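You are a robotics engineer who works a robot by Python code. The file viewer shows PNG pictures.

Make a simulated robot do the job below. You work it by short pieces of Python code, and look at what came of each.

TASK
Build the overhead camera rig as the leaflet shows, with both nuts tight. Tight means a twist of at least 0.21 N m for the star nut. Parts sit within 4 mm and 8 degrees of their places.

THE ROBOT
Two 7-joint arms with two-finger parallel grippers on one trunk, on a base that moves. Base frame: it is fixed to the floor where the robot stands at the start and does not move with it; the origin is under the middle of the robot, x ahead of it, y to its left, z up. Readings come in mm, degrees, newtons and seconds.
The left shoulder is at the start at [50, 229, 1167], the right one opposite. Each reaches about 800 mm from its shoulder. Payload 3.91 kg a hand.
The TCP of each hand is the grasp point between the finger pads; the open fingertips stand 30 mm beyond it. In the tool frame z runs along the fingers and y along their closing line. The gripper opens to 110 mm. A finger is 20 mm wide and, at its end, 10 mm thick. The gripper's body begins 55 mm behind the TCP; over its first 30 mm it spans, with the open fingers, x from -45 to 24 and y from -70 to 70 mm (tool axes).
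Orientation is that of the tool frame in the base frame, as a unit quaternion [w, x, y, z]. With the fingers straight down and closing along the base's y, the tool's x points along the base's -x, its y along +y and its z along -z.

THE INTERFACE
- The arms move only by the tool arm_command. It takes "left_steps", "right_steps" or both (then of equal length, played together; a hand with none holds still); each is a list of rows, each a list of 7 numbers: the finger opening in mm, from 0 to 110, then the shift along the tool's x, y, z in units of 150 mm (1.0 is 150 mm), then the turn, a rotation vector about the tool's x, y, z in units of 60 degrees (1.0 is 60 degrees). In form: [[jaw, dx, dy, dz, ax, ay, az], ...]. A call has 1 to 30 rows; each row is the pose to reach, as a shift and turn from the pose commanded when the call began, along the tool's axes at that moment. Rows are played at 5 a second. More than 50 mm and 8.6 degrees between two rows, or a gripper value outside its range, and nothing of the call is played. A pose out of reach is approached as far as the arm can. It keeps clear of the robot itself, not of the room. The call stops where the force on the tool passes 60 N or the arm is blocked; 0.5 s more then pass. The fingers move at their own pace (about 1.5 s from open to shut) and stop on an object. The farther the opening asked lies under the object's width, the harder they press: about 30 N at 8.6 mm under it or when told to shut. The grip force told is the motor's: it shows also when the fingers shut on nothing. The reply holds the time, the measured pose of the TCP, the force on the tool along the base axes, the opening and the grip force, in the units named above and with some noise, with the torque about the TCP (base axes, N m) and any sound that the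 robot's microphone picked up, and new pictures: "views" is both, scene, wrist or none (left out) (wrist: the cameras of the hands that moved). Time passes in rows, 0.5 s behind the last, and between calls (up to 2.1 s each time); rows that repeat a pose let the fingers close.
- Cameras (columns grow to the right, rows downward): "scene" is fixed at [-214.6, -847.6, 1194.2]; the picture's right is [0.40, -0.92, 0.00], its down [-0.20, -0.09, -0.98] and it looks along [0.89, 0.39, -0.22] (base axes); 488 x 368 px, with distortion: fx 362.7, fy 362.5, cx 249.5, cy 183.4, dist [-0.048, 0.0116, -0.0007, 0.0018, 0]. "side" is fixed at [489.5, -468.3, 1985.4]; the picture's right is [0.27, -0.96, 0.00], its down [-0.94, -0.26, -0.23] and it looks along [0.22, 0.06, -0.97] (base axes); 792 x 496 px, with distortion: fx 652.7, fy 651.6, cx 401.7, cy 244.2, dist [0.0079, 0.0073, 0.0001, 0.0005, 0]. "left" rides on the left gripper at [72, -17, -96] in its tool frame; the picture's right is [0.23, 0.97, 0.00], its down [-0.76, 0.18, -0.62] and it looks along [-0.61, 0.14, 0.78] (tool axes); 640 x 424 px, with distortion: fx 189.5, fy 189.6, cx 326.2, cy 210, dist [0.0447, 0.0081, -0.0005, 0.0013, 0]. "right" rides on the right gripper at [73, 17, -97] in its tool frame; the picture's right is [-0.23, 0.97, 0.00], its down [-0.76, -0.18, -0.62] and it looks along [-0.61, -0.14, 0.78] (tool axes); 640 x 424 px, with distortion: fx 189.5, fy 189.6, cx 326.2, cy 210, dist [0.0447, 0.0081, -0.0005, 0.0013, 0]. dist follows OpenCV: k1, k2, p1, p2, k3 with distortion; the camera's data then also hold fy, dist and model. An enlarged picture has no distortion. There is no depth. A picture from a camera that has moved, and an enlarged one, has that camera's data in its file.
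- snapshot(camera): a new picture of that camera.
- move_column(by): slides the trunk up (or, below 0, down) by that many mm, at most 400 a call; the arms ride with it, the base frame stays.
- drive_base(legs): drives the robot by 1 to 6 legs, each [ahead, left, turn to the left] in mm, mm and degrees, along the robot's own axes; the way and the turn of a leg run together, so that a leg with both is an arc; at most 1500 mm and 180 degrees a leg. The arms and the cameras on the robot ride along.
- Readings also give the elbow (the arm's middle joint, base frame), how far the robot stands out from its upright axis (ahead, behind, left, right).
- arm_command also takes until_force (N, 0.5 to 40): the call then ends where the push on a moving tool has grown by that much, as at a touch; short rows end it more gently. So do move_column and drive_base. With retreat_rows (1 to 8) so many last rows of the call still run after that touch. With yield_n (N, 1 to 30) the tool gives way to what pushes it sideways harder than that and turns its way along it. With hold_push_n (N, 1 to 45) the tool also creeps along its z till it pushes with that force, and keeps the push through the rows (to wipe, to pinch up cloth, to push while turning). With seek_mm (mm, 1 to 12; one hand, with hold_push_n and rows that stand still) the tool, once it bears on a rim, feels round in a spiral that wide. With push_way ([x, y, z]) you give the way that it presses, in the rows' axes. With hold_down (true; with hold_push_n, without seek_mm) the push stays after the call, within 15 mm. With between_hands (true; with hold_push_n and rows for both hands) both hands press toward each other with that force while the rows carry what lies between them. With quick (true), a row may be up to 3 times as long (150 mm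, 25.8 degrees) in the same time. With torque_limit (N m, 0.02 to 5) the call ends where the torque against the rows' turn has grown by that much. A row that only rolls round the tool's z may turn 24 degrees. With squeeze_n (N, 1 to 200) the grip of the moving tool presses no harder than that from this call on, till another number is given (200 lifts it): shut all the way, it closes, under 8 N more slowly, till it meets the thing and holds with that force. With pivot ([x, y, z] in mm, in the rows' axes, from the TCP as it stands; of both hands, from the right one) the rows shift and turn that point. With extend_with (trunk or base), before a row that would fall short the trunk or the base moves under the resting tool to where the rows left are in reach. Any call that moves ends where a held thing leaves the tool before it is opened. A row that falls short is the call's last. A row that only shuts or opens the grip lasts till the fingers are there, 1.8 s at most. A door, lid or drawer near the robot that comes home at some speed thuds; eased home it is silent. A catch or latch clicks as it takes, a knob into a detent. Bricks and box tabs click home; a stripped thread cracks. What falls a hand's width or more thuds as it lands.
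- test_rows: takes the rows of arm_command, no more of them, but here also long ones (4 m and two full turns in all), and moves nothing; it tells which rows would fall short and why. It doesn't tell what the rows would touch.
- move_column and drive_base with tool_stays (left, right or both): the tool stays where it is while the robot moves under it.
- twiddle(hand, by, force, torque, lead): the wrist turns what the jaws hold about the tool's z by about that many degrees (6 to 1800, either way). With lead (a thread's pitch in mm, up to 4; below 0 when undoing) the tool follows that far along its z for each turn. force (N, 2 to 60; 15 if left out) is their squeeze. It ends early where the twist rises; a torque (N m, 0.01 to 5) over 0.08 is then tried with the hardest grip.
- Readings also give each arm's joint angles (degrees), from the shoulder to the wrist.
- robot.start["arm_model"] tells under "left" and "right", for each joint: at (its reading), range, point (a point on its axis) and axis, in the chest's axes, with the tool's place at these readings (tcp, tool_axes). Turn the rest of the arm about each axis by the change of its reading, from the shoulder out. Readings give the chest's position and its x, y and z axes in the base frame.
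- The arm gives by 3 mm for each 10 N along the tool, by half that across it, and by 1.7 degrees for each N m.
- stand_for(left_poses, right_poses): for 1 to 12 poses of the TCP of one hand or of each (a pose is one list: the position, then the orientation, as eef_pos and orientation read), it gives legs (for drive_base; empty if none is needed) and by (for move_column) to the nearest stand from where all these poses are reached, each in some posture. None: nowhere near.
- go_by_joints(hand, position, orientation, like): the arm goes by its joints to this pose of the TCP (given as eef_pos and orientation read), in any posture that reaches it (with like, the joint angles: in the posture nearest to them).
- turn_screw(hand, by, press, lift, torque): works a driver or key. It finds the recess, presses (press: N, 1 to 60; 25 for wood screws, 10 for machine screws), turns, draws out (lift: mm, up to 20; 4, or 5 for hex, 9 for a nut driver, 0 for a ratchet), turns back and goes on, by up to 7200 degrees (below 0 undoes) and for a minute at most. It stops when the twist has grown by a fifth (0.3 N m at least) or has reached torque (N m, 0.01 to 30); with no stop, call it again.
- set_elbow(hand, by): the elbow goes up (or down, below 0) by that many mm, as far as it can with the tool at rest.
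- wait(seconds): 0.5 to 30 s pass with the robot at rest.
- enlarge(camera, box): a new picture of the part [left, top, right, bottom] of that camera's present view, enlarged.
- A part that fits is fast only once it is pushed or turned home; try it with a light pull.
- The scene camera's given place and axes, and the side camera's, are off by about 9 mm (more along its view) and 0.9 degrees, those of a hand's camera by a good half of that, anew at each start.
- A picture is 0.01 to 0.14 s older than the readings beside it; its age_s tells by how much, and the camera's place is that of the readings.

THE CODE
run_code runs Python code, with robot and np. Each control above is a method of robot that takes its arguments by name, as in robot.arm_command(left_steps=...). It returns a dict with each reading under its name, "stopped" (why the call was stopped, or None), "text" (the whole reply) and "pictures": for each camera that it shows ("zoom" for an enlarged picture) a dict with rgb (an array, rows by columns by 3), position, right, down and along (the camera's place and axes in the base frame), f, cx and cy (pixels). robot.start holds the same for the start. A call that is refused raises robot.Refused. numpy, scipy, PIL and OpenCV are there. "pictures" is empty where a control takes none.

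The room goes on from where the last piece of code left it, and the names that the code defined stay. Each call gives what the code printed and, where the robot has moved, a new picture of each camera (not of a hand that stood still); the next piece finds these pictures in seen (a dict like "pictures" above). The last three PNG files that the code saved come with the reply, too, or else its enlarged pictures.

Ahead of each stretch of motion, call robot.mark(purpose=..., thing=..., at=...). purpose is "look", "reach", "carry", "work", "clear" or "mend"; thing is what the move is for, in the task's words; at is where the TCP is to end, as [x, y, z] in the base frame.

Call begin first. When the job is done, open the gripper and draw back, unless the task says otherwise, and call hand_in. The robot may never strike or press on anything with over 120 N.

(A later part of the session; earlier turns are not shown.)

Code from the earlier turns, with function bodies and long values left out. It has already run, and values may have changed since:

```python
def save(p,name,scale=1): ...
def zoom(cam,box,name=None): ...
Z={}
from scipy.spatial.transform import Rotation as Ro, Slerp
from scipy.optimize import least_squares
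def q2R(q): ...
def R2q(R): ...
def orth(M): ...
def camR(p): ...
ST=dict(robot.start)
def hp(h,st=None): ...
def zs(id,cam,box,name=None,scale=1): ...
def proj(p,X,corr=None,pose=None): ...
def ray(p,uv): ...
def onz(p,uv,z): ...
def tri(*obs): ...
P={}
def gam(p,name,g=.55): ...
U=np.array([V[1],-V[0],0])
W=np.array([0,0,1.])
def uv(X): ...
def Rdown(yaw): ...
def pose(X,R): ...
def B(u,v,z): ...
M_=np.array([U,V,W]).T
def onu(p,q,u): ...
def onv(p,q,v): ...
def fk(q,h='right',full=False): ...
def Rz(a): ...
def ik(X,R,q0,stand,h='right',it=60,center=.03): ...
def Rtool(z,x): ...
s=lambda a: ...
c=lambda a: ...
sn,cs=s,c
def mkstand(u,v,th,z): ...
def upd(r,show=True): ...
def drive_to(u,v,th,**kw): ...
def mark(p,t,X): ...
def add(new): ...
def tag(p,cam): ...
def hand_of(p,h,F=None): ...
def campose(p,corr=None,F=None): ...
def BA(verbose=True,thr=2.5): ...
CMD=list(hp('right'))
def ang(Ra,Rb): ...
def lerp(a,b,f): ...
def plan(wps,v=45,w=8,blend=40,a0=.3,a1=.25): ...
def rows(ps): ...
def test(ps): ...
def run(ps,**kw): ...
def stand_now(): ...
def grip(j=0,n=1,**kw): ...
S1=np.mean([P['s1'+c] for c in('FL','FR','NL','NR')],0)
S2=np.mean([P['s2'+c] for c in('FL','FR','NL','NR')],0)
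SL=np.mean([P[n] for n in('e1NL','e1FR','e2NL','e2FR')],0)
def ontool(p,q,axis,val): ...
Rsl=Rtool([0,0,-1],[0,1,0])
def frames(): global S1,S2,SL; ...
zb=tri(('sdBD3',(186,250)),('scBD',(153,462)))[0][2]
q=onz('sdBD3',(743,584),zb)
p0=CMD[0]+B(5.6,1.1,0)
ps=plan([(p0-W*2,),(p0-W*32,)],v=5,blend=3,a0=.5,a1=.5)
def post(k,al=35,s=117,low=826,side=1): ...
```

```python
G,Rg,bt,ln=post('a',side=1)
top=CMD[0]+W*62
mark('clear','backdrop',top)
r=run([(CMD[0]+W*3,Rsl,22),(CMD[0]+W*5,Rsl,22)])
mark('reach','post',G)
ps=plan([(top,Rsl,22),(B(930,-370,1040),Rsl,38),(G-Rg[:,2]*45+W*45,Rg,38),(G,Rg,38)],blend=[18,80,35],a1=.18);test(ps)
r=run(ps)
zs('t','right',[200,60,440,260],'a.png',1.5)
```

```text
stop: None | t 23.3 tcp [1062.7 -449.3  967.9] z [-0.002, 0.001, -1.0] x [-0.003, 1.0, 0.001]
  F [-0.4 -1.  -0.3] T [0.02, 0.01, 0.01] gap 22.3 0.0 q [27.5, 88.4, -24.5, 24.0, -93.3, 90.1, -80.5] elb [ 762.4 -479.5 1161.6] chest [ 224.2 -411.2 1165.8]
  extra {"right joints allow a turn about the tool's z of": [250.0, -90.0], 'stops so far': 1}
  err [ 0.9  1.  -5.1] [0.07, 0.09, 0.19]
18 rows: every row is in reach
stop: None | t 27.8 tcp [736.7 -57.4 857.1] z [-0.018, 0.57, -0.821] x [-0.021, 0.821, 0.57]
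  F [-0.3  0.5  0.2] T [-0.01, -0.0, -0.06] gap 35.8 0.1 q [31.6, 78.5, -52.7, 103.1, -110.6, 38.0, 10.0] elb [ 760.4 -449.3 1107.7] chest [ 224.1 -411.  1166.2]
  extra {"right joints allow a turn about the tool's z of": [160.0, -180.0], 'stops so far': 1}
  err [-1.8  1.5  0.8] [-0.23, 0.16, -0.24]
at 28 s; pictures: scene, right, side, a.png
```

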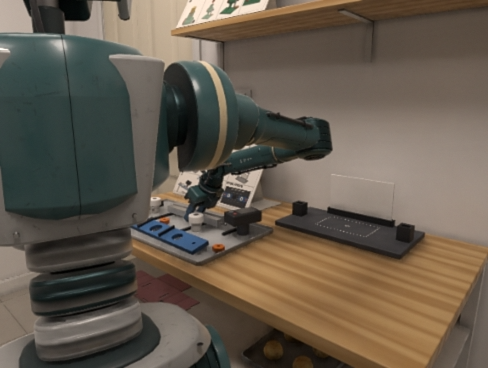

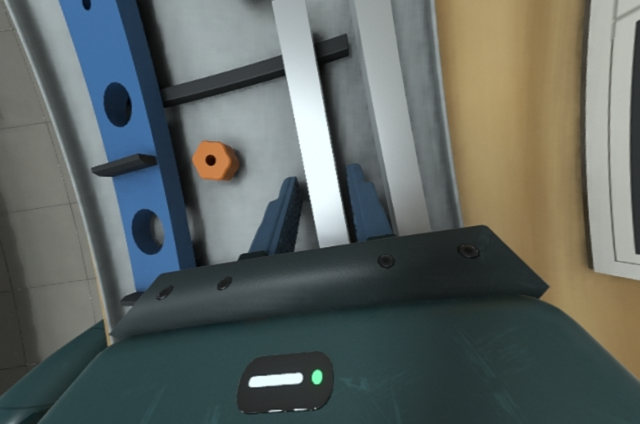

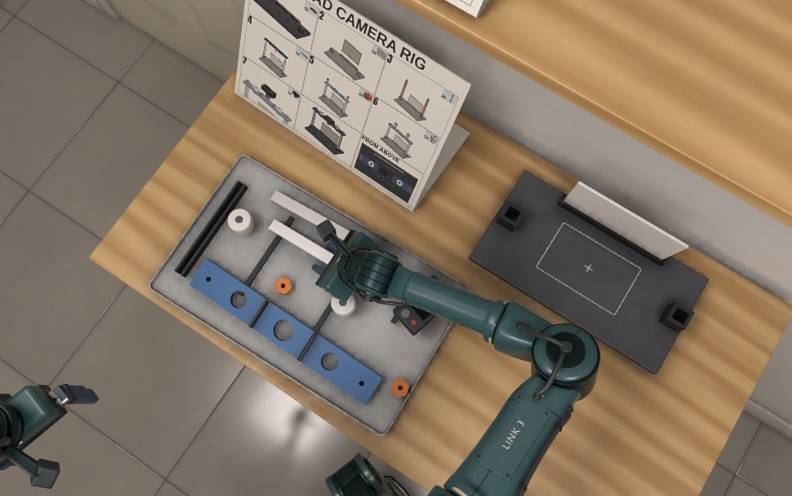

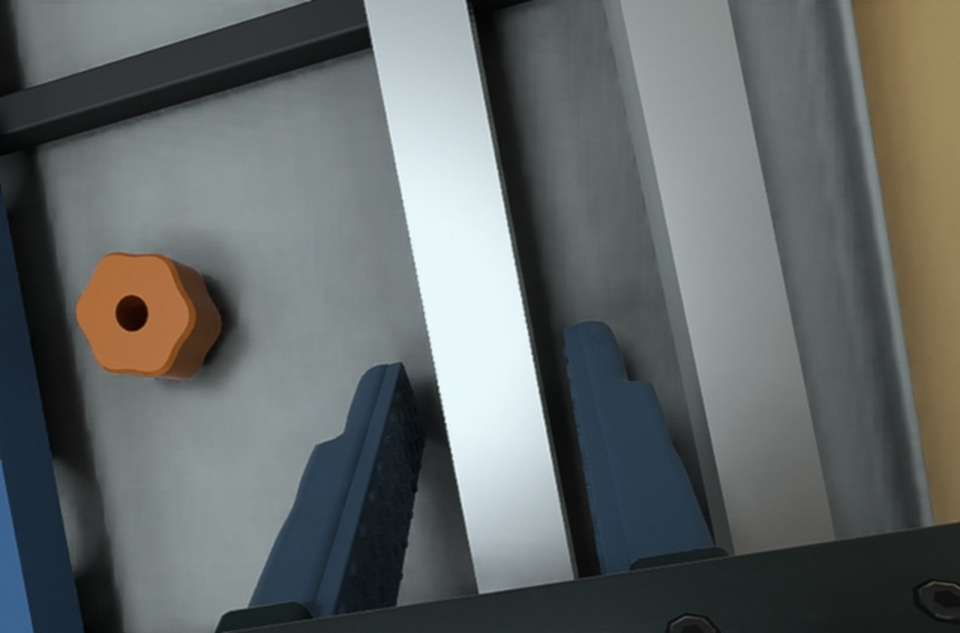

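```python
Z['rP1']=Z['t'];add({'n1':('rP1',131.5,313)})
r=grip(0)
t,R=hp('right');La=(P['aNL']+P['aFL'])/2-W*9.9;print('bottom in tool',R.T@(La-t))
BOX={'table':([500,-795,0],[1120,320,836]),'campart':([700,-275,0],[815,-185,893]),'l2':([663,-145,0],[707,-100,873]),'l1':([685,93,0],[729,137,873]),
's1':([960,-303,0],[997,-267,876]),'s2':([960,-633,0],[997,-597,876]),'bd':([1054,-552,0],[1066,-349,967]),'wall':([1128,-2000,0],[1300,2000,2000]),'shelf':([904,-1200,1420],[1200,255,1450]),'leaf1':([895,-135,0],[975,300,960]),'leaf2':([975,-135,0],[1120,300,1090])}
HP=np.array([[x,y,z] for x in(-10,10) for y in(-25,25) for z in(30,)]+[[x,y,z] for x in(-24,24) for y in(-57,57) for z in(-55,-100)]+[[-48,0,-60]]+[[73+a,17+b,-100+c_] for a in(-22,22) for b in(-22,22) for c_ in(-22,22)]+[[a,b,-190+c_] for a,b,c_ in[(45,0,0),(-45,0,0),(0,45,0),(0,-45,0),(0,0,-45)]],float)
def clear(ps,held=None,skip=(),n=5):
    pts=HP if held is None else np.vstack([HP,held]);out=[]
    for k,(lo,hi) in BOX.items():
        if k in skip:continue
        best=(1e9,)
        for i,(X,R,j) in enumerate(ps):
            Q=(X+pts@R.T)@M_;d=np.linalg.norm(np.maximum(0,np.maximum(np.array(lo)-Q,Q-np.array(hi))),axis=1)
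            if d.min()<best[0]:best=(round(float(d.min())),k,i,int(d.argmin()))
        out.append(best)
    print('clear',sorted(out)[:n])
bt=np.array([95.,0,86.5]);ax=np.array([cs(35),0,sn(35)]);held=np.array([bt-ax*s for s in np.linspace(0,256,9)])
Rp=Rtool([cs(35),0,-sn(35)],[0,0,-1]);H=S2+W*12-Rp@bt
mid=lerp((G,Rg,0),(H,Rp,0),.55)[1]
ps=plan([(G+W*110,Rg),(B(830,-330,1075),mid),(H+B(-15,15,35),Rp),(H,Rp)],blend=[50,150,25],a0=.2,a1=.2,w=7.5);test(ps);clear(ps,held)
q=ST['right_joint angles']
for p in ps[::3]:
    q,e,pts=ik(p[0],p[1],q,stand_now(),it=12);print(q,round(e,1),uv(pts[3]))
```

```text
n1 [3.6 7.4] [ 3.3 13.2]
stop: None | t 28.6 tcp [736.9 -57.3 857.2] z [-0.018, 0.57, -0.821] x [-0.021, 0.821, 0.57]
  F [ 0.1 -0.2  0.4] T [0.01, -0.01, 0.01] gap 19.6 29.5 q [31.6, 78.5, -52.7, 103.1, -110.7, 38.0, 10.1] elb [ 760.4 -449.3 1107.7] chest [ 224.1 -411.1 1166.2]
  extra {'left_mean force': [0.15, 0.03, 0.18], 'right_mean force': [0.15, -0.03, -0.09], "right joints allow a turn about the tool's z of": [160.0, -180.0], 'stops so far': 1}
  err [-1.6  1.7  0.9] [-0.23, 0.16, -0.24]
bottom in tool [94.3  1.1 86. ]
23 rows: every row is in reach
clear [(0, 'campart', 0, 34), (0, 'table', 0, 0), (11, 's2', 22, 26), (23, 'l2', 0, 4), (25, 'l1', 0, 26)]
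[  32.2   79.3  -52.3  103.8 -109.6   38.7    9.5] 0.0 [ 762.4 -453.9 1111.1]
[  38.5   84.9  -47.7  109.3 -101.8   48.5    7.8] 0.0 [ 764.7 -467.2 1141.3]
[ 41.  101.  -45.  115.8 -90.   60.6 -12.8] 0.0 [ 749.6 -521.2 1209.7]
[ 42.8 117.8 -47.6 120.9 -85.8  65.5 -35.1] 0.0 [ 708.8 -572.8 1271.8]
[ 48.4 133.4 -57.4 125.1 -90.9  64.3 -58.8] 0.0 [ 649.6 -622.5 1307.4]
[  56.5  146.1  -73.9  125.9 -106.2   54.9  -82.5] 0.0 [ 587.7 -667.5 1306.9]
[  62.4  147.   -91.9  118.7 -125.9   34.5 -101.6] 108.3 [ 579.6 -684.4 1281.2]
[  67.1  147.  -102.6  107.6 -139.9   21.8 -103.4] 82.9 [ 576.5 -694.4 1259.2]
at 29 s; pictures: scene, right, side
```

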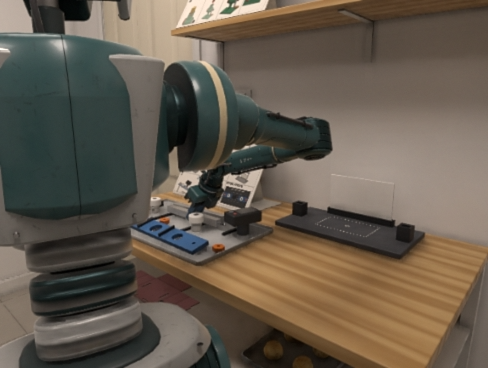

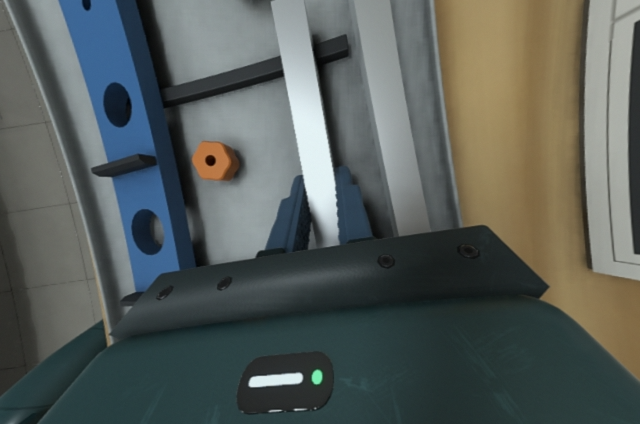

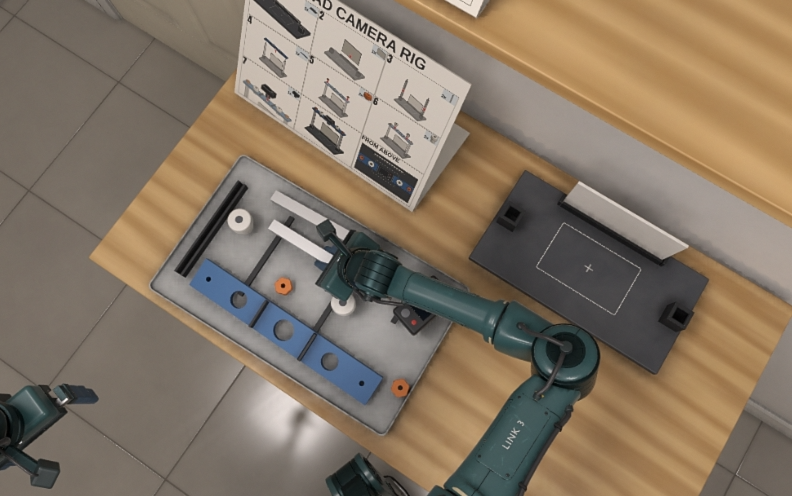

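```python
print([uv(onz('sdP2',q,888)) for q in[(425,515),(732,243),(892,420),(585,700)]])
BOX['campart']=([700,-290,0],[805,-205,893])
H=S2+W*14-Rp@bt
ps=plan([(G+W*120,Rg),(B(830,-330,1075),mid),(H+B(-15,15,35),Rp),(H,Rp)],blend=[50,150,25],a0=.2,a1=.2,w=7.5);clear(ps,held)
mark('carry','post',H-W*54)
r=run(ps)
gam(zs('scQ','scene',[375,195,440,248],scale=2),'a.png')
gam(zs('scQ2','scene',[350,135,470,245],scale=2),'b.png')
gam(zs('sdQ','side',[645,275,765,345],scale=1.5),'c.png')
```

```text
[array([ 717.4, -203.6,  888. ]), array([ 807.8, -228.2,  888. ]), array([ 793.1, -280.4,  888. ]), array([ 702.2, -256.4,  888. ])]
clear [(0, 'table', 0, 0), (13, 's2', 22, 26), (18, 'campart', 2, 34), (24, 'l2', 0, 4), (25, 'l1', 0, 26)]
stop: None | t 34.7 tcp [ 960.5 -615.4 1016.7] z [0.819, -0.001, -0.574] x [-0.574, -0.004, -0.819]
  F [-0.   0.4 -0.6] T [0.02, -0.0, 0.02] gap 19.7 30.0 q [-53.1, 23.5, 94.7, 106.2, -134.3, 63.5, -164.3] elb [ 538.  -671.6 1003.6] chest [ 224.5 -409.6 1166.5]
  extra {"right joints allow a turn about the tool's z of": [360.0, -10.0], 'stops so far': 1}
  err [-1.5  0.  -0.2] [-0.23, 0.02, 0.1]
at 35 s; pictures: scene, right, side, a.png, b.png, c.png
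```

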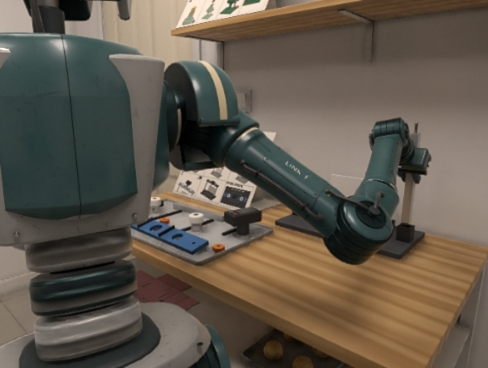

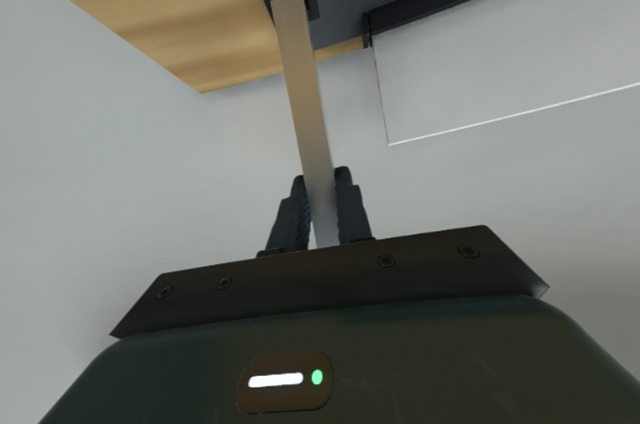

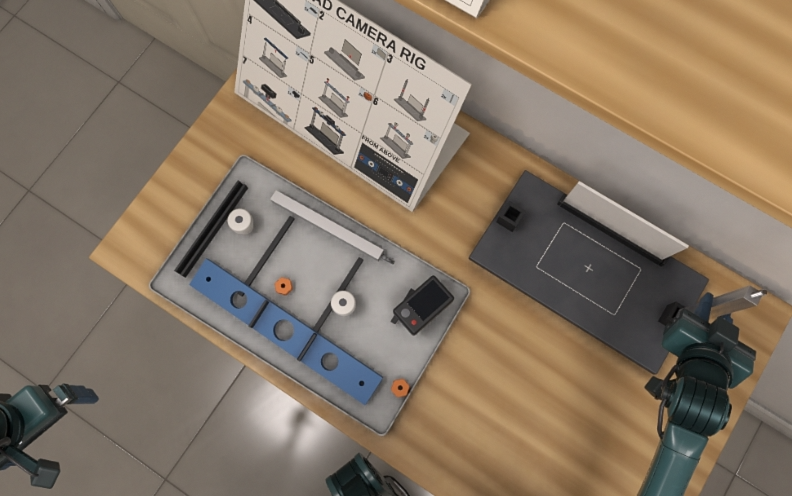

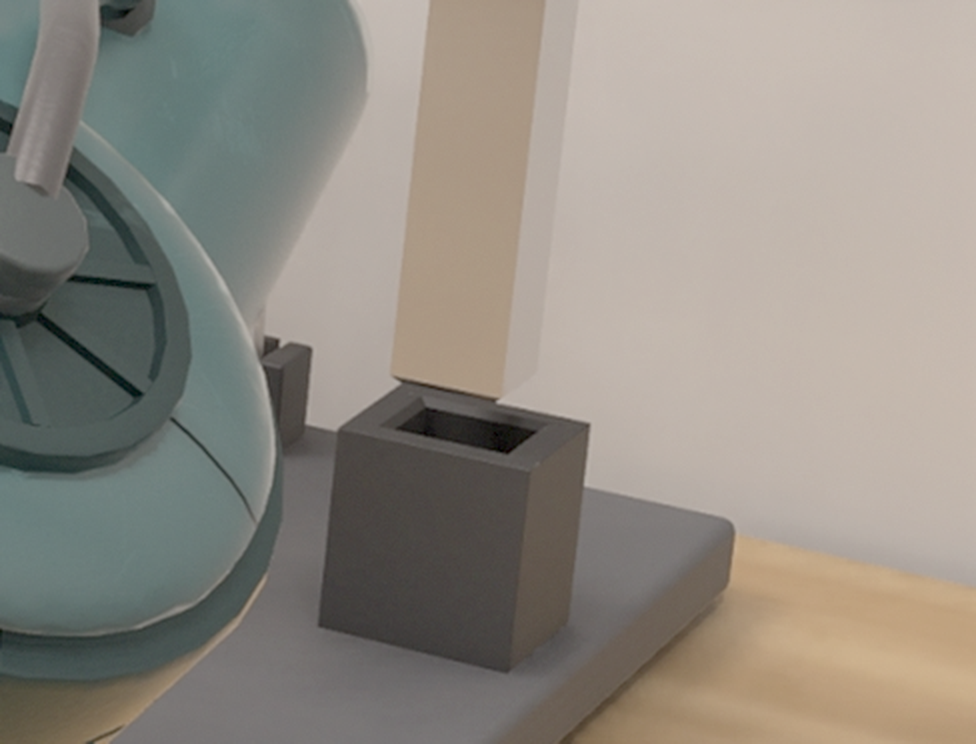

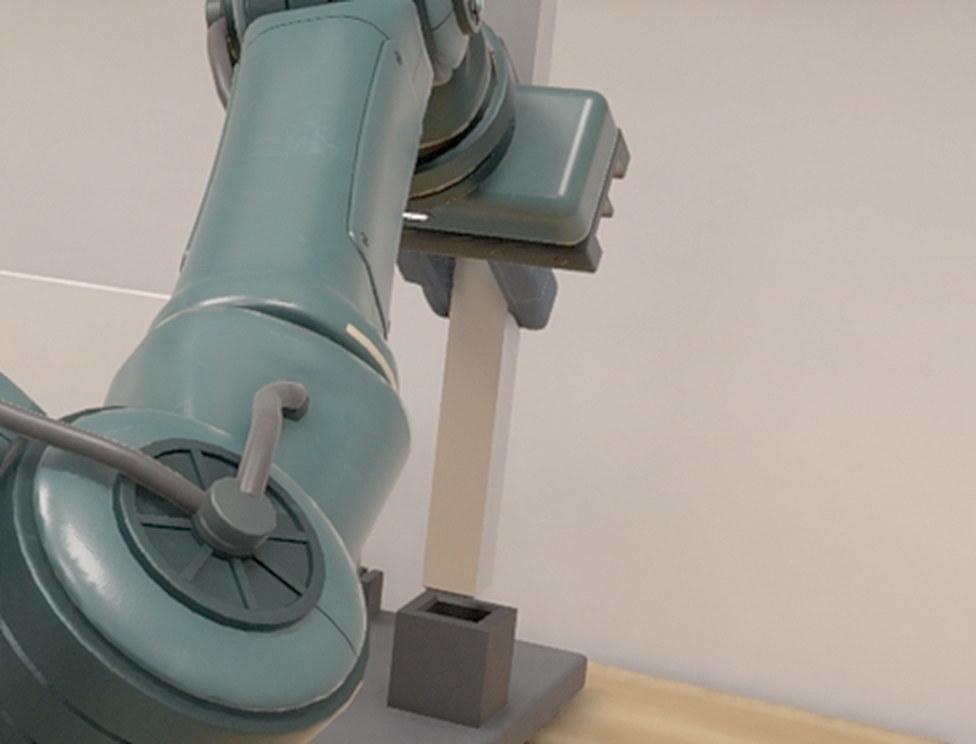

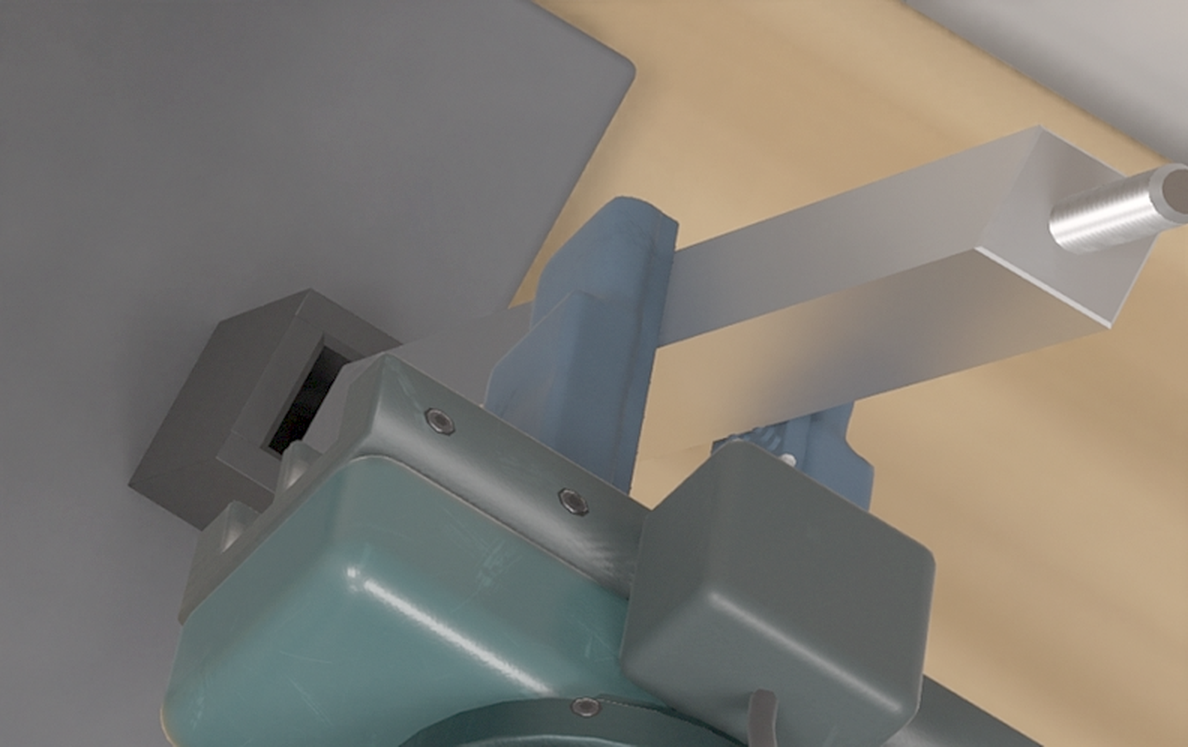

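```python
def fit(obs,X0,R0=None,prior=None,sr=3.):
    R0=M_ if R0 is None else R0
    def f(x):
        R=Ro.from_rotvec(M_@np.radians(x[3:])).as_matrix()@R0;r=[]
        for pid,m,q in obs:
            t,d=ray(pid,q);Y=X0+M_@x[:3]+R@np.array(m,float)-t;r.extend(np.cross(Y,d)/.2)
        r.extend(x[3:]/sr);r.extend(x[:3]/(prior if prior is not None else 20))
        return np.array(r)
    s=least_squares(f,np.zeros(6));x=s.x
    print('fit at',uv(X0+M_@x[:3]),'offset',x[:3],'rot',np.round(x[3:],2).tolist(),'res',np.linalg.norm(s.fun[:-6].reshape(-1,3),axis=1)*.2)
    return X0+M_@x[:3],Ro.from_rotvec(M_@np.radians(x[3:])).as_matrix()@R0
h=9.95
X,R=fit([('scQ',(-h,h,0),(391,376)),('scQ',(-h,-h,0),(502,397)),('scQ',(h,-h,0),(537,372)),('sdQ',(h,h,0),(343,366)),('sdQ',(-h,h,228.3),(976,247)),('sdQ',(h,h,228.3),(1040,125)),('sdQ',(-h,-h,228.3),(1112,329))],S2)
t,Rt=hp('right');print(uv(t+Rt@np.array([94.3,0,86])-S2))
```

```text
fit at [ 973.  -615.8  887.3] offset [-5.4 -0.4 11.9] rot [-0.03, 0.38, 0.43] res [0.2 0.2 0.1 0.1 0.2 0.1 0.1]
[-1.5 -0.4 14.7]
at 35 s; pictures: none, as the robot has not moved
```

```python
def moved(X,R,X1,R1=None):
    R1=M_ if R1 is None else R1
    D=R1@R.T;t,_=hp('right');return CMD[0]+(X1+D@(t-X)-t),D@CMD[1]
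p1,R1=moved(X,R,S2+W*8)
ps=plan([(p1,R1),(p1-W*49,R1)],v=5,blend=3,a0=.5,a1=.5)
r=run(ps,until_force=7)
gam(zs('scQ','scene',[375,195,440,248],scale=2),'a.png')
gam(zs('t','right',[220,0,380,110],scale=1.5),'b.png')
```

```text
stop: stopped in row 12 (right hand): the force on the tool changed by as much as was asked; the commanded pose now lies on the row's line, as far along as the tool got | t 38.0 tcp [ 964.8 -617.   967.4] z [0.825, -0.004, -0.565] x [-0.565, 0.004, -0.825]
  F [0.  0.6 2.9] T [0.03, 0.01, -0.01] gap 19.7 30.3 q [-48.8, 20.7, 88.7, 103.3, -138.7, 56.5, -165.4] elb [ 528.2 -658.6  982.3] chest [ 224.  -409.4 1166.8]
  extra {"right joints allow a turn about the tool's z of": [360.0, -20.0], 'stops so far': 1, 'stopped in row 12 (right hand)': "the force on the tool changed by as much as was asked; the commanded pose now lies on the row's line, as far along as the tool got"}
  err [-1.7 -2.   3.5] [0.05, -0.23, 0.12]
at 38 s; pictures: scene, right, side, a.png, b.png
```

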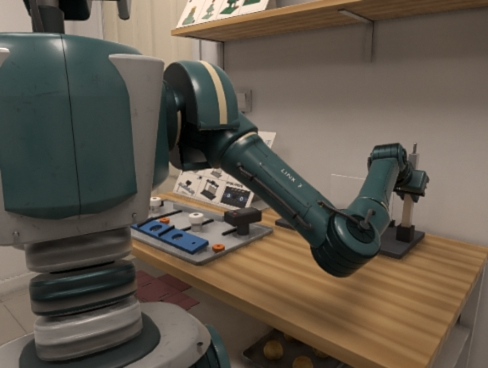

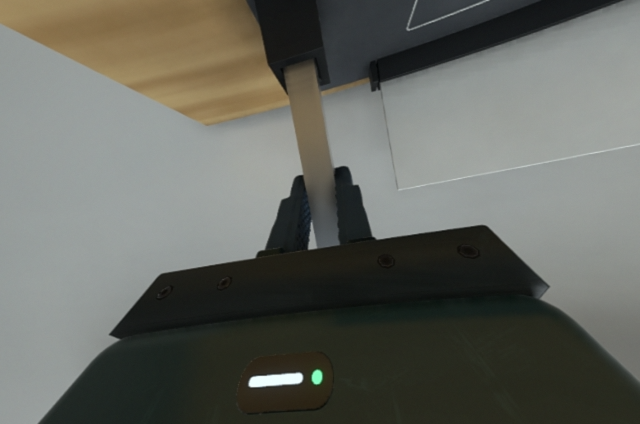

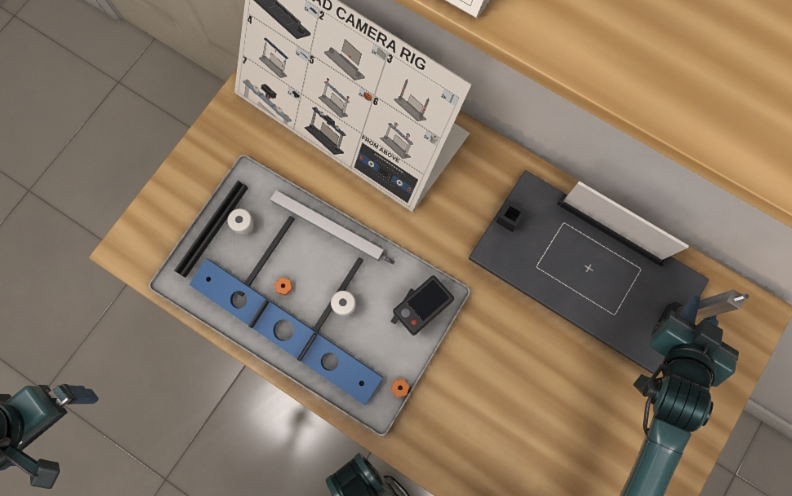

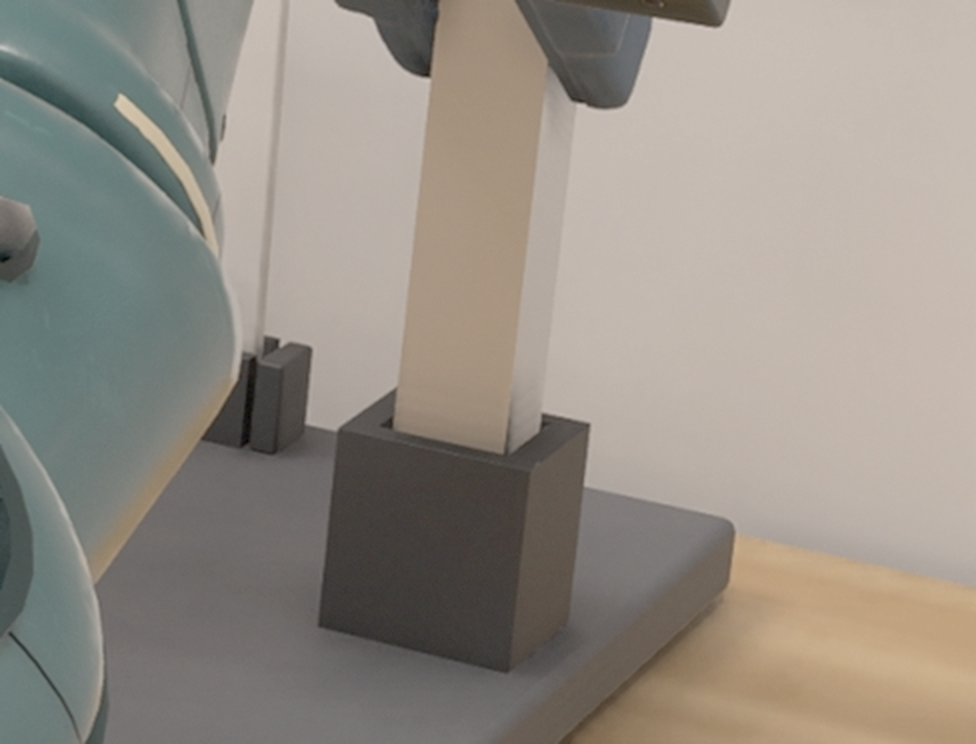

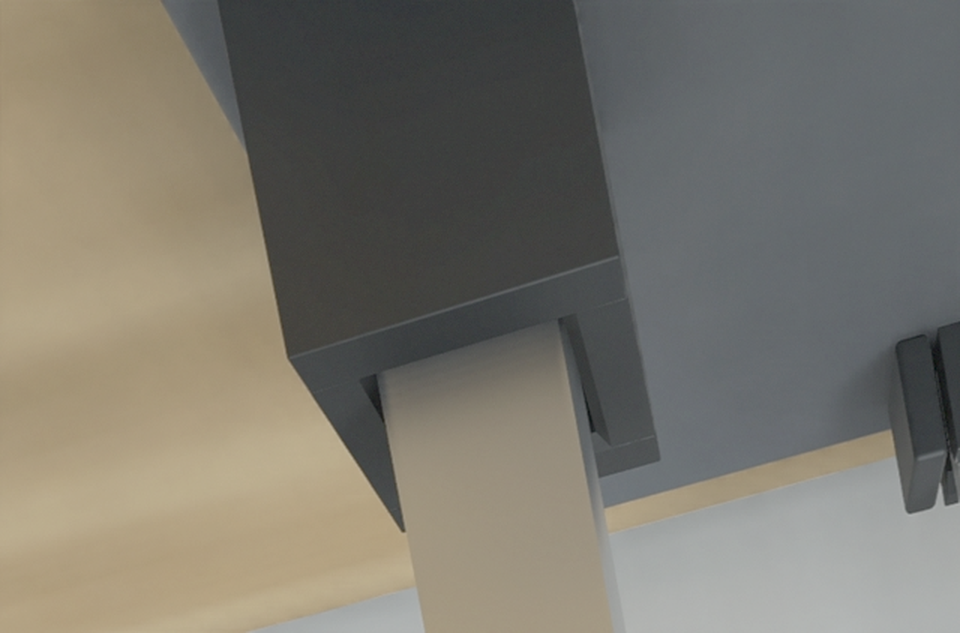

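```python
Z['rS2']=Z['t']
add({'s2NR':('rS2',288,359),'s2NL':('rS2',617,257),'s2FL':('rS2',660,461),'s2FR':('rS2',402,532)})
mark('work','post',CMD[0]-W*2)
r=run([(CMD[0]-W*1.2,CMD[1],0),(CMD[0]-W*2.4,CMD[1],0)])
BA(['X','n1','cNL','cFL','cNR','cNRb','bNL']);frames()
P['cFR']=onz('sdP2',(359,57),P['cNR'][2])
print('rim',[uv(onz('rP1',q,833)) for q in[(843,0),(922,520)]],'post C edges',[uv(onz('rP1',q,P['cNL'][2])) for q in[(621,0),(728,0),(734,552),(835,538)]])
G,Rg,bt,ln=post('c',side=1,low=825.5);print(uv(G),bt,ln)
```

```text
s2NR [ -1.5 -45.6] [-13.3 -29.8]
s2NL [  8.7 -50.2] [ -5.4 -32.6]
s2FL [  5.1 -34.6] [ -5.6 -21.7]
s2FR [ -0.1 -30.5] [ -9.4 -18.8]
stop: None | t 38.6 tcp [ 964.4 -616.7  967.4] z [0.824, -0.008, -0.566] x [-0.566, 0.004, -0.824]
  F [0.  0.6 5.9] T [-0.09, -0.01, 0.01] gap 19.7 30.1 q [-48.7, 20.6, 88.6, 103.3, -138.9, 56.3, -165.4] elb [ 527.  -661.8  979.3] chest [ 222.8 -410.4 1166.5]
  extra {"right joints allow a turn about the tool's z of": [360.0, -20.0], 'stops so far': 1}
  err [-0.4  0.3  2.4] [-0.16, 0.08, -0.21]
cost 66.6 484 [('cNRb', 'rC', [4.4, -1.4])]
X [ 979.7 -450.3  838.2] [0.5 0.5 0.6]
n1 [654.4 -11.6 840.9] [0.4 0.4 0.5]
cNL [772.4 101.3 843.3] [0.5 0.4 0.5]
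cFL [792.1 102.4 843.4] [0.5 0.4 0.5]
cNR [ 786.6 -126.9  843.4] [0.4 0.4 0.5]
cNRb [ 786.8 -127.1  823.9] [0.5 0.4 0.5]
bNL [564.8 131.4 835.2] [0.5 0.4 0.6]
{('right', 27.8): [-0.04, -0.71, -0.29, -0.04, -0.02, 0.05], ('right', 38.0): [-0.2, 0.9, -0.27, 0.06, 0.03, -0.01]}
[ 979.6 -285.1  877.6] [ 979.8 -615.7  877.6] [1060.8 -450.4  857.3]
rim [array([822.5,  25. , 833. ]), array([825.4, -86.4, 833. ])] post C edges [array([776.3,  29.6, 843.3]), array([796.7,  24.5, 843.3]), array([783.4, -85.9, 843.3]), array([803.6, -85.6, 843.3])]
[790.6 -30.6 855.8] [95.8  0.  94.4] 228.44753729163563
at 39 s; pictures: scene, side
```

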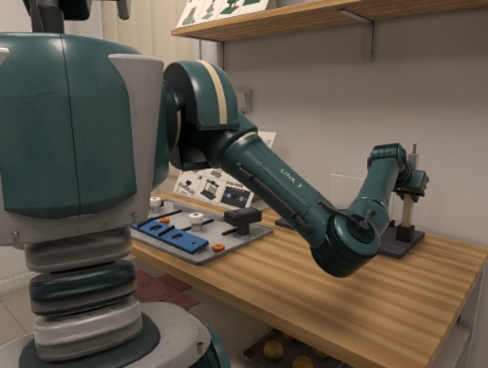

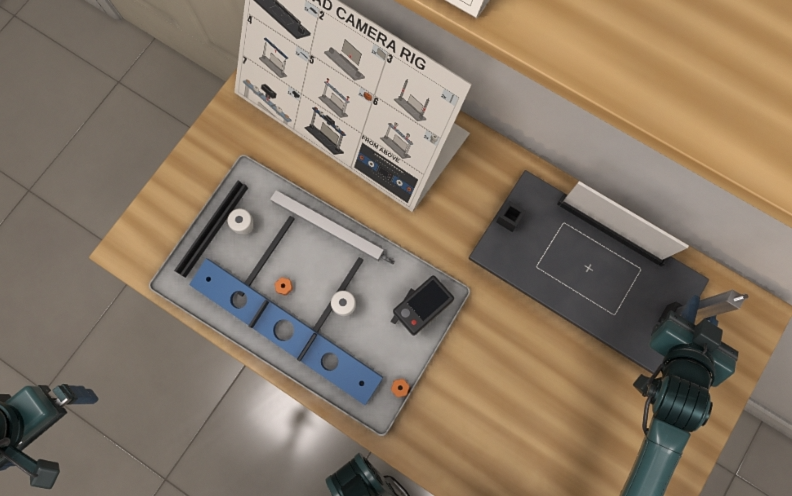

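```python
BOX['p2']=([968,-627,0],[991,-604,1097])
R0=CMD[1];back=CMD[0]-R0[:,2]*70
mark('clear','post',back)
r=run([(CMD[0]+W*2,R0,34),(CMD[0]+W*2.4-R0[:,2]*1,R0,34)])
mid=lerp((G,Rg,0),(back,R0,0),.55)[1]
mark('reach','post',G)
pre=G-Rg[:,2]*45+W*45
ps=plan([(back,R0,34),(B(820,-320,1040),mid,34),(pre,Rg,34),(G+W*22,Rg,34)],blend=[25,150,35],a1=.2,w=8);test(ps);clear(ps)
r=run(ps)
zs('t','right',[200,0,440,260],'a.png',1.5)
```

```text
stop: None | t 39.3 tcp [ 964.3 -616.7  967.4] z [0.82, -0.007, -0.572] x [-0.572, 0.004, -0.82]
  F [-0.1  0.3 -0.1] T [-0.02, 0.02, -0.02] gap 34.5 0.0 q [-49.0, 20.9, 88.7, 103.4, -138.7, 56.9, -165.1] elb [ 526.  -663.1  982.2] chest [ 223.2 -410.5 1166.4]
  extra {"right joints allow a turn about the tool's z of": [360.0, -20.0], 'stops so far': 1}
  err [ 0.3  0.4 -0.6] [-0.12, 0.5, -0.15]
21 rows: every row is in reach
clear [(12, 'p2', 0, 1), (12, 'table', 20, 0), (43, 'leaf1', 20, 7), (49, 'l2', 20, 4), (58, 'campart', 13, 0)]
stop: None | t 43.8 tcp [792.9 -28.5 877.8] z [-0.036, 0.575, -0.818] x [-0.041, 0.817, 0.576]
  F [0.8 0.9 0.2] T [0.03, 0.02, -0.02] gap 34.5 0.1 q [17.1, 61.3, -15.0, 88.8, -109.0, 59.1, -14.3] elb [ 733.8 -430.6 1025.9] chest [ 223.8 -409.4 1166.8]
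  extra {"right joints allow a turn about the tool's z of": [220.0, -160.0], 'stops so far': 1}
  err [ 2.3  2.1 -0. ] [0.13, 0.33, -0.48]
at 44 s; pictures: scene, right, side, a.png
```

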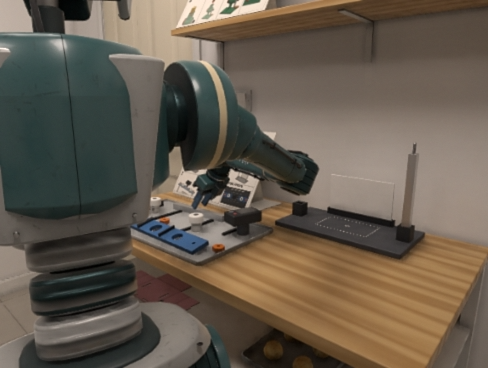

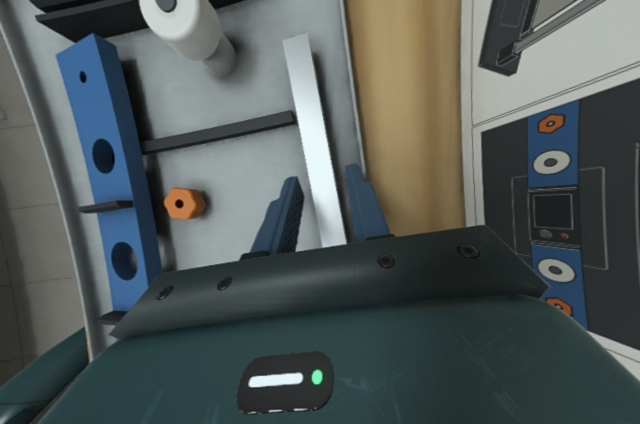

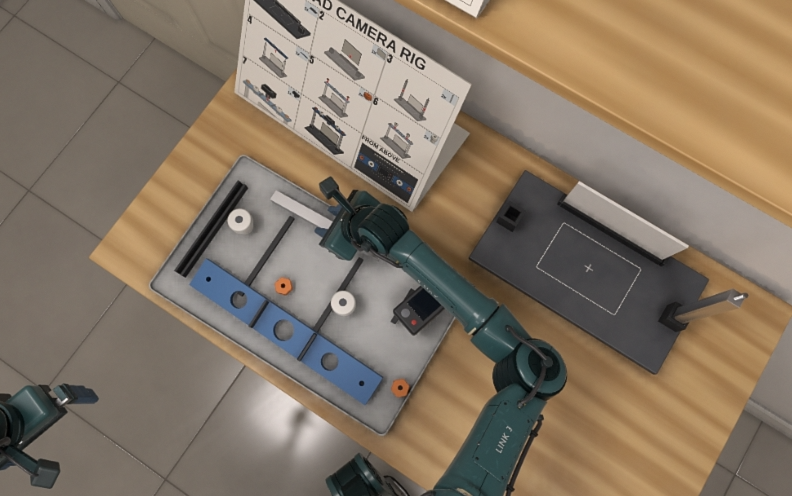

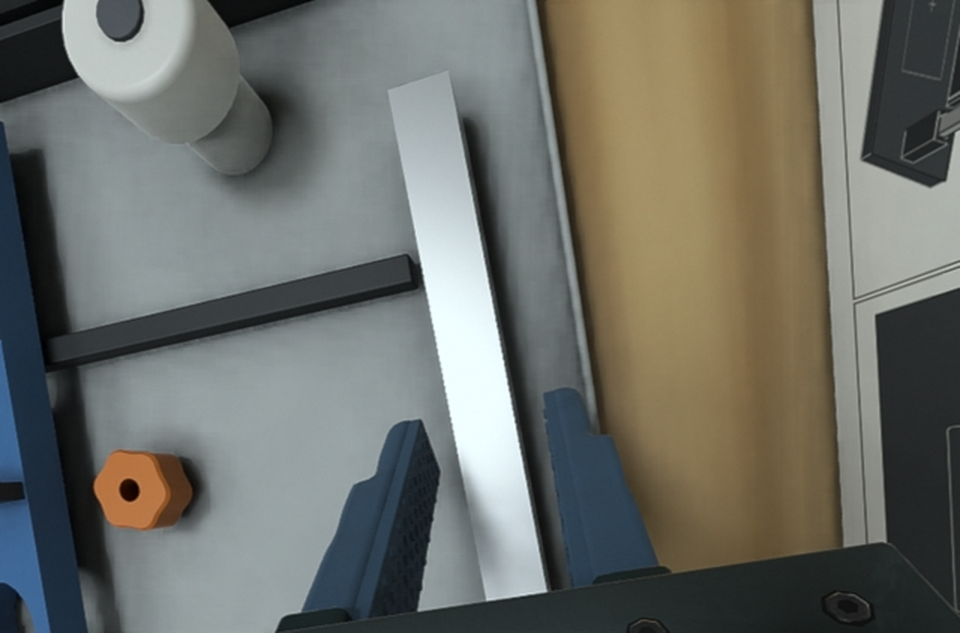

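```python
Z['rP2']=Z['t'];add({'n1':('rP2',129.5,489.5),'cNL':('rP2',388,90),'cFL':('rP2',449,71)})
BA(['n1','cNL','cNRb']);frames()
zs('leaf','right',[470,90,640,330],'a.png',1.5)
def sync(pid): CMD[:]=hand_of(Z[pid],'right')
sync('rP2');t,R=CMD
zt=P['cNL'][2];print([R.T@(onz('rP2',q,zt)-t) for q in[(388,90),(449,71),(485,600),(546,592)]])
P['cFR']=onz('sdP2',(359,57),P['cNR'][2])
G,Rg,bt,ln=post('c',side=1,low=P['cNRb'][2]+1.8);print(uv(G-t))
r=run(plan([(G+W*12,Rg),(G,Rg)],v=8,a0=.5,a1=.4))
if abs(ST['right_ft_force'][2])<4:
    r=grip(0);t,R=hp('right');print('bottom in tool',R.T@((P['cNL']+P['cFL'])/2-W*9.9-t))
```

```text
n1 [-2.9  2.3] [-2.6  6.9]
cNL [-0.4  0.4] [0.9 6.9]
cFL [-1.4 -0.2] [-0.   6.6]
cost 68.0 496 [('cNRb', 'rC', [4.4, -1.4])]
n1 [654.5 -11.5 840.7] [0.3 0.3 0.4]
cNL [772.4 101.4 843.2] [0.4 0.4 0.5]
cNRb [ 786.8 -127.1  823.7] [0.4 0.4 0.5]
{('right', 38.0): [-0.21, 0.82, -0.56, 0.06, 0.03, -0.01], ('right', 43.8): [-0.22, -0.15, 0.27, 0.01, 0.05, 0.03]}
[ 979.6 -285.1  877.3] [ 979.7 -615.8  877.4] [1060.9 -450.5  857. ]
[array([ 87. , -13.1, 104.1]), array([ 87. ,   6.9, 103.9]), array([-48.2, -12.5,   8.8]), array([-48.4,   7.7,   8.5])]
[ -2.2  -1.9 -22.2]
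stop: None | t 45.1 tcp [790.7 -28.8 855.4] z [-0.038, 0.567, -0.823] x [-0.054, 0.821, 0.568]
  F [ 0.4 -0.1  0.1] T [0.03, -0.0, -0.05] gap 34.5 0.0 q [16.2, 59.8, -16.2, 87.1, -110.0, 57.1, -15.9] elb [ 730.3 -431.1 1019.5] chest [ 223.8 -409.4 1166.8]
  extra {"right joints allow a turn about the tool's z of": [230.0, -160.0], 'stops so far': 1}
  err [ 0.1  1.7 -0.4] [-0.36, 0.02, 0.23]
stop: None | t 45.9 tcp [790.7 -28.8 855.6] z [-0.038, 0.567, -0.823] x [-0.054, 0.821, 0.568]
  F [-0.3 -0.2  0.4] T [-0.0, -0.03, -0.01] gap 19.0 30.0 q [16.2, 59.8, -16.1, 87.1, -110.0, 57.1, -15.9] elb [ 730.3 -431.1 1019.5] chest [ 223.7 -409.4 1166.8]
  extra {'left_mean force': [-0.02, -0.06, 0.21], 'right_mean force': [-0.48, 0.23, 0.03], "right joints allow a turn about the tool's z of": [230.0, -160.0], 'stops so far': 1}
  err [ 0.1  1.7 -0.2] [-0.36, 0.02, 0.23]
bottom in tool [95.1  0.3 92.9]
at 46 s; pictures: scene, right, side, a.png
```

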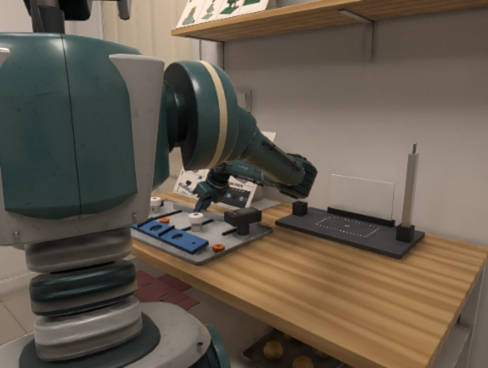

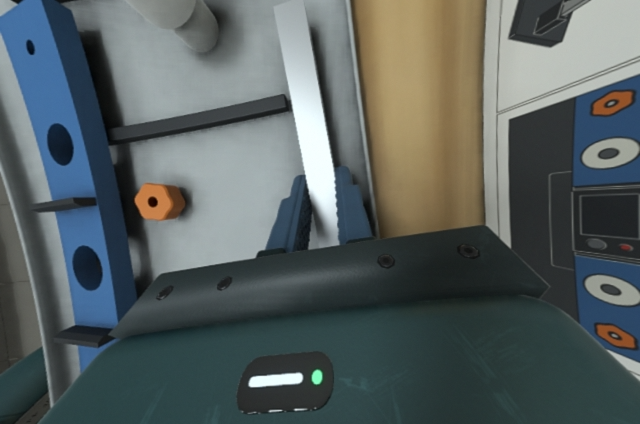

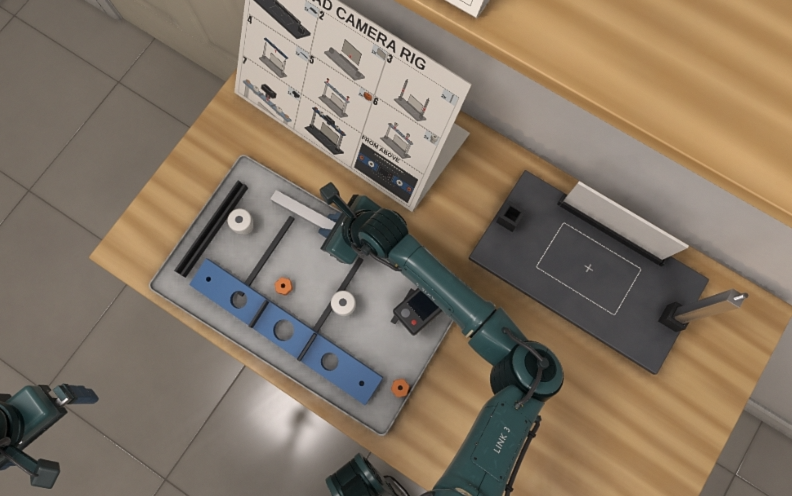

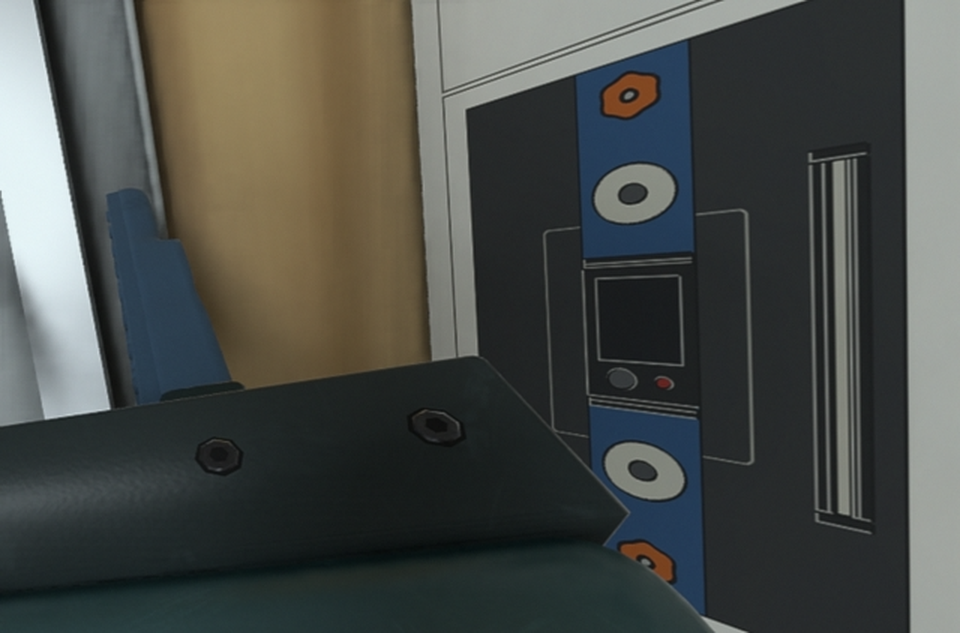

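```python
bt=np.array([95.3,0,93.]);held=np.array([bt-ax*s for s in np.linspace(-1.5,256,9)])
H=S1+W*13-Rp@bt+B(2,0,0)
mid=lerp((G,Rg,0),(H,Rp,0),.6)[1]
ps=plan([(G+W*130,Rg),(B(830,-215,1060),mid),(H+B(-15,5,30),Rp),(H,Rp)],blend=[50,150,25],a0=.2,a1=.2,w=7.5);test(ps);clear(ps[1:],held,n=7)
```

```text
23 rows: every row is in reach
clear [(13, 's1', 21, 26), (16, 'table', 0, 0), (43, 'leaf1', 0, 7), (50, 'campart', 0, 34), (53, 'l1', 0, 26), (53, 'l2', 0, 4), (87, 'bd', 21, 0)]
at 46 s; pictures: scene, side
```

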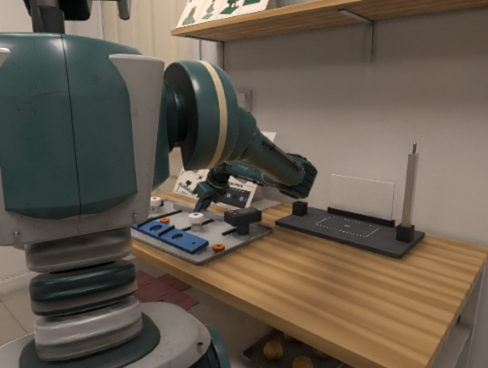

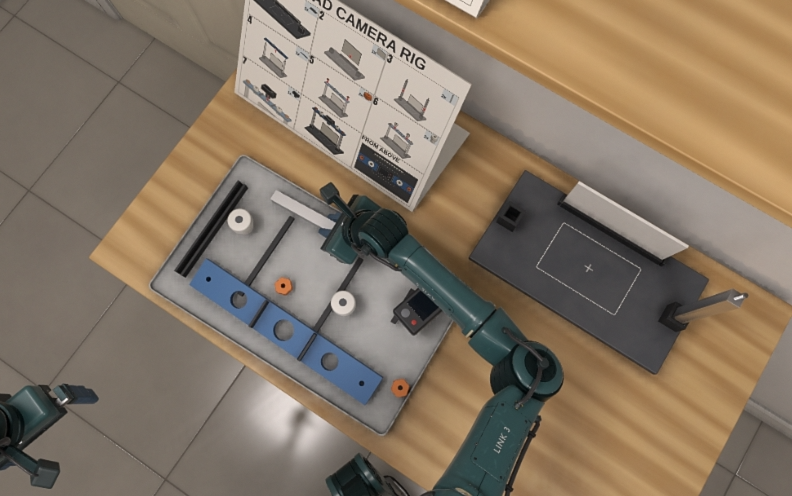

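```python
mark('carry','post',H-W*51)
r=run(ps)
gam(zs('scQ','scene',[270,175,335,228],scale=2),'a.png')
gam(zs('rQ','right',[220,0,380,110],scale=1.5),'b.png')
gam(zs('sdQ','side',[470,135,590,240],scale=1.5),'c.png')
```

```text
stop: None | t 51.0 tcp [ 961.1 -283.9 1022.6] z [0.818, -0.001, -0.576] x [-0.576, -0.0, -0.818]
  F [-0.6  0.5 -1.2] T [0.01, 0.01, 0.03] gap 19.0 29.8 q [18.5, 117.2, -48.8, 111.5, -138.1, 60.5, -67.6] elb [ 721.4 -521.2 1293.8] chest [ 223.1 -409.5 1167.8]
  extra {"right joints allow a turn about the tool's z of": [260.0, -150.0], 'stops so far': 1}
  err [1.  1.2 0.9] [-0.04, 0.15, -0.06]
at 51 s; pictures: scene, right, side, a.png, b.png, c.png
```

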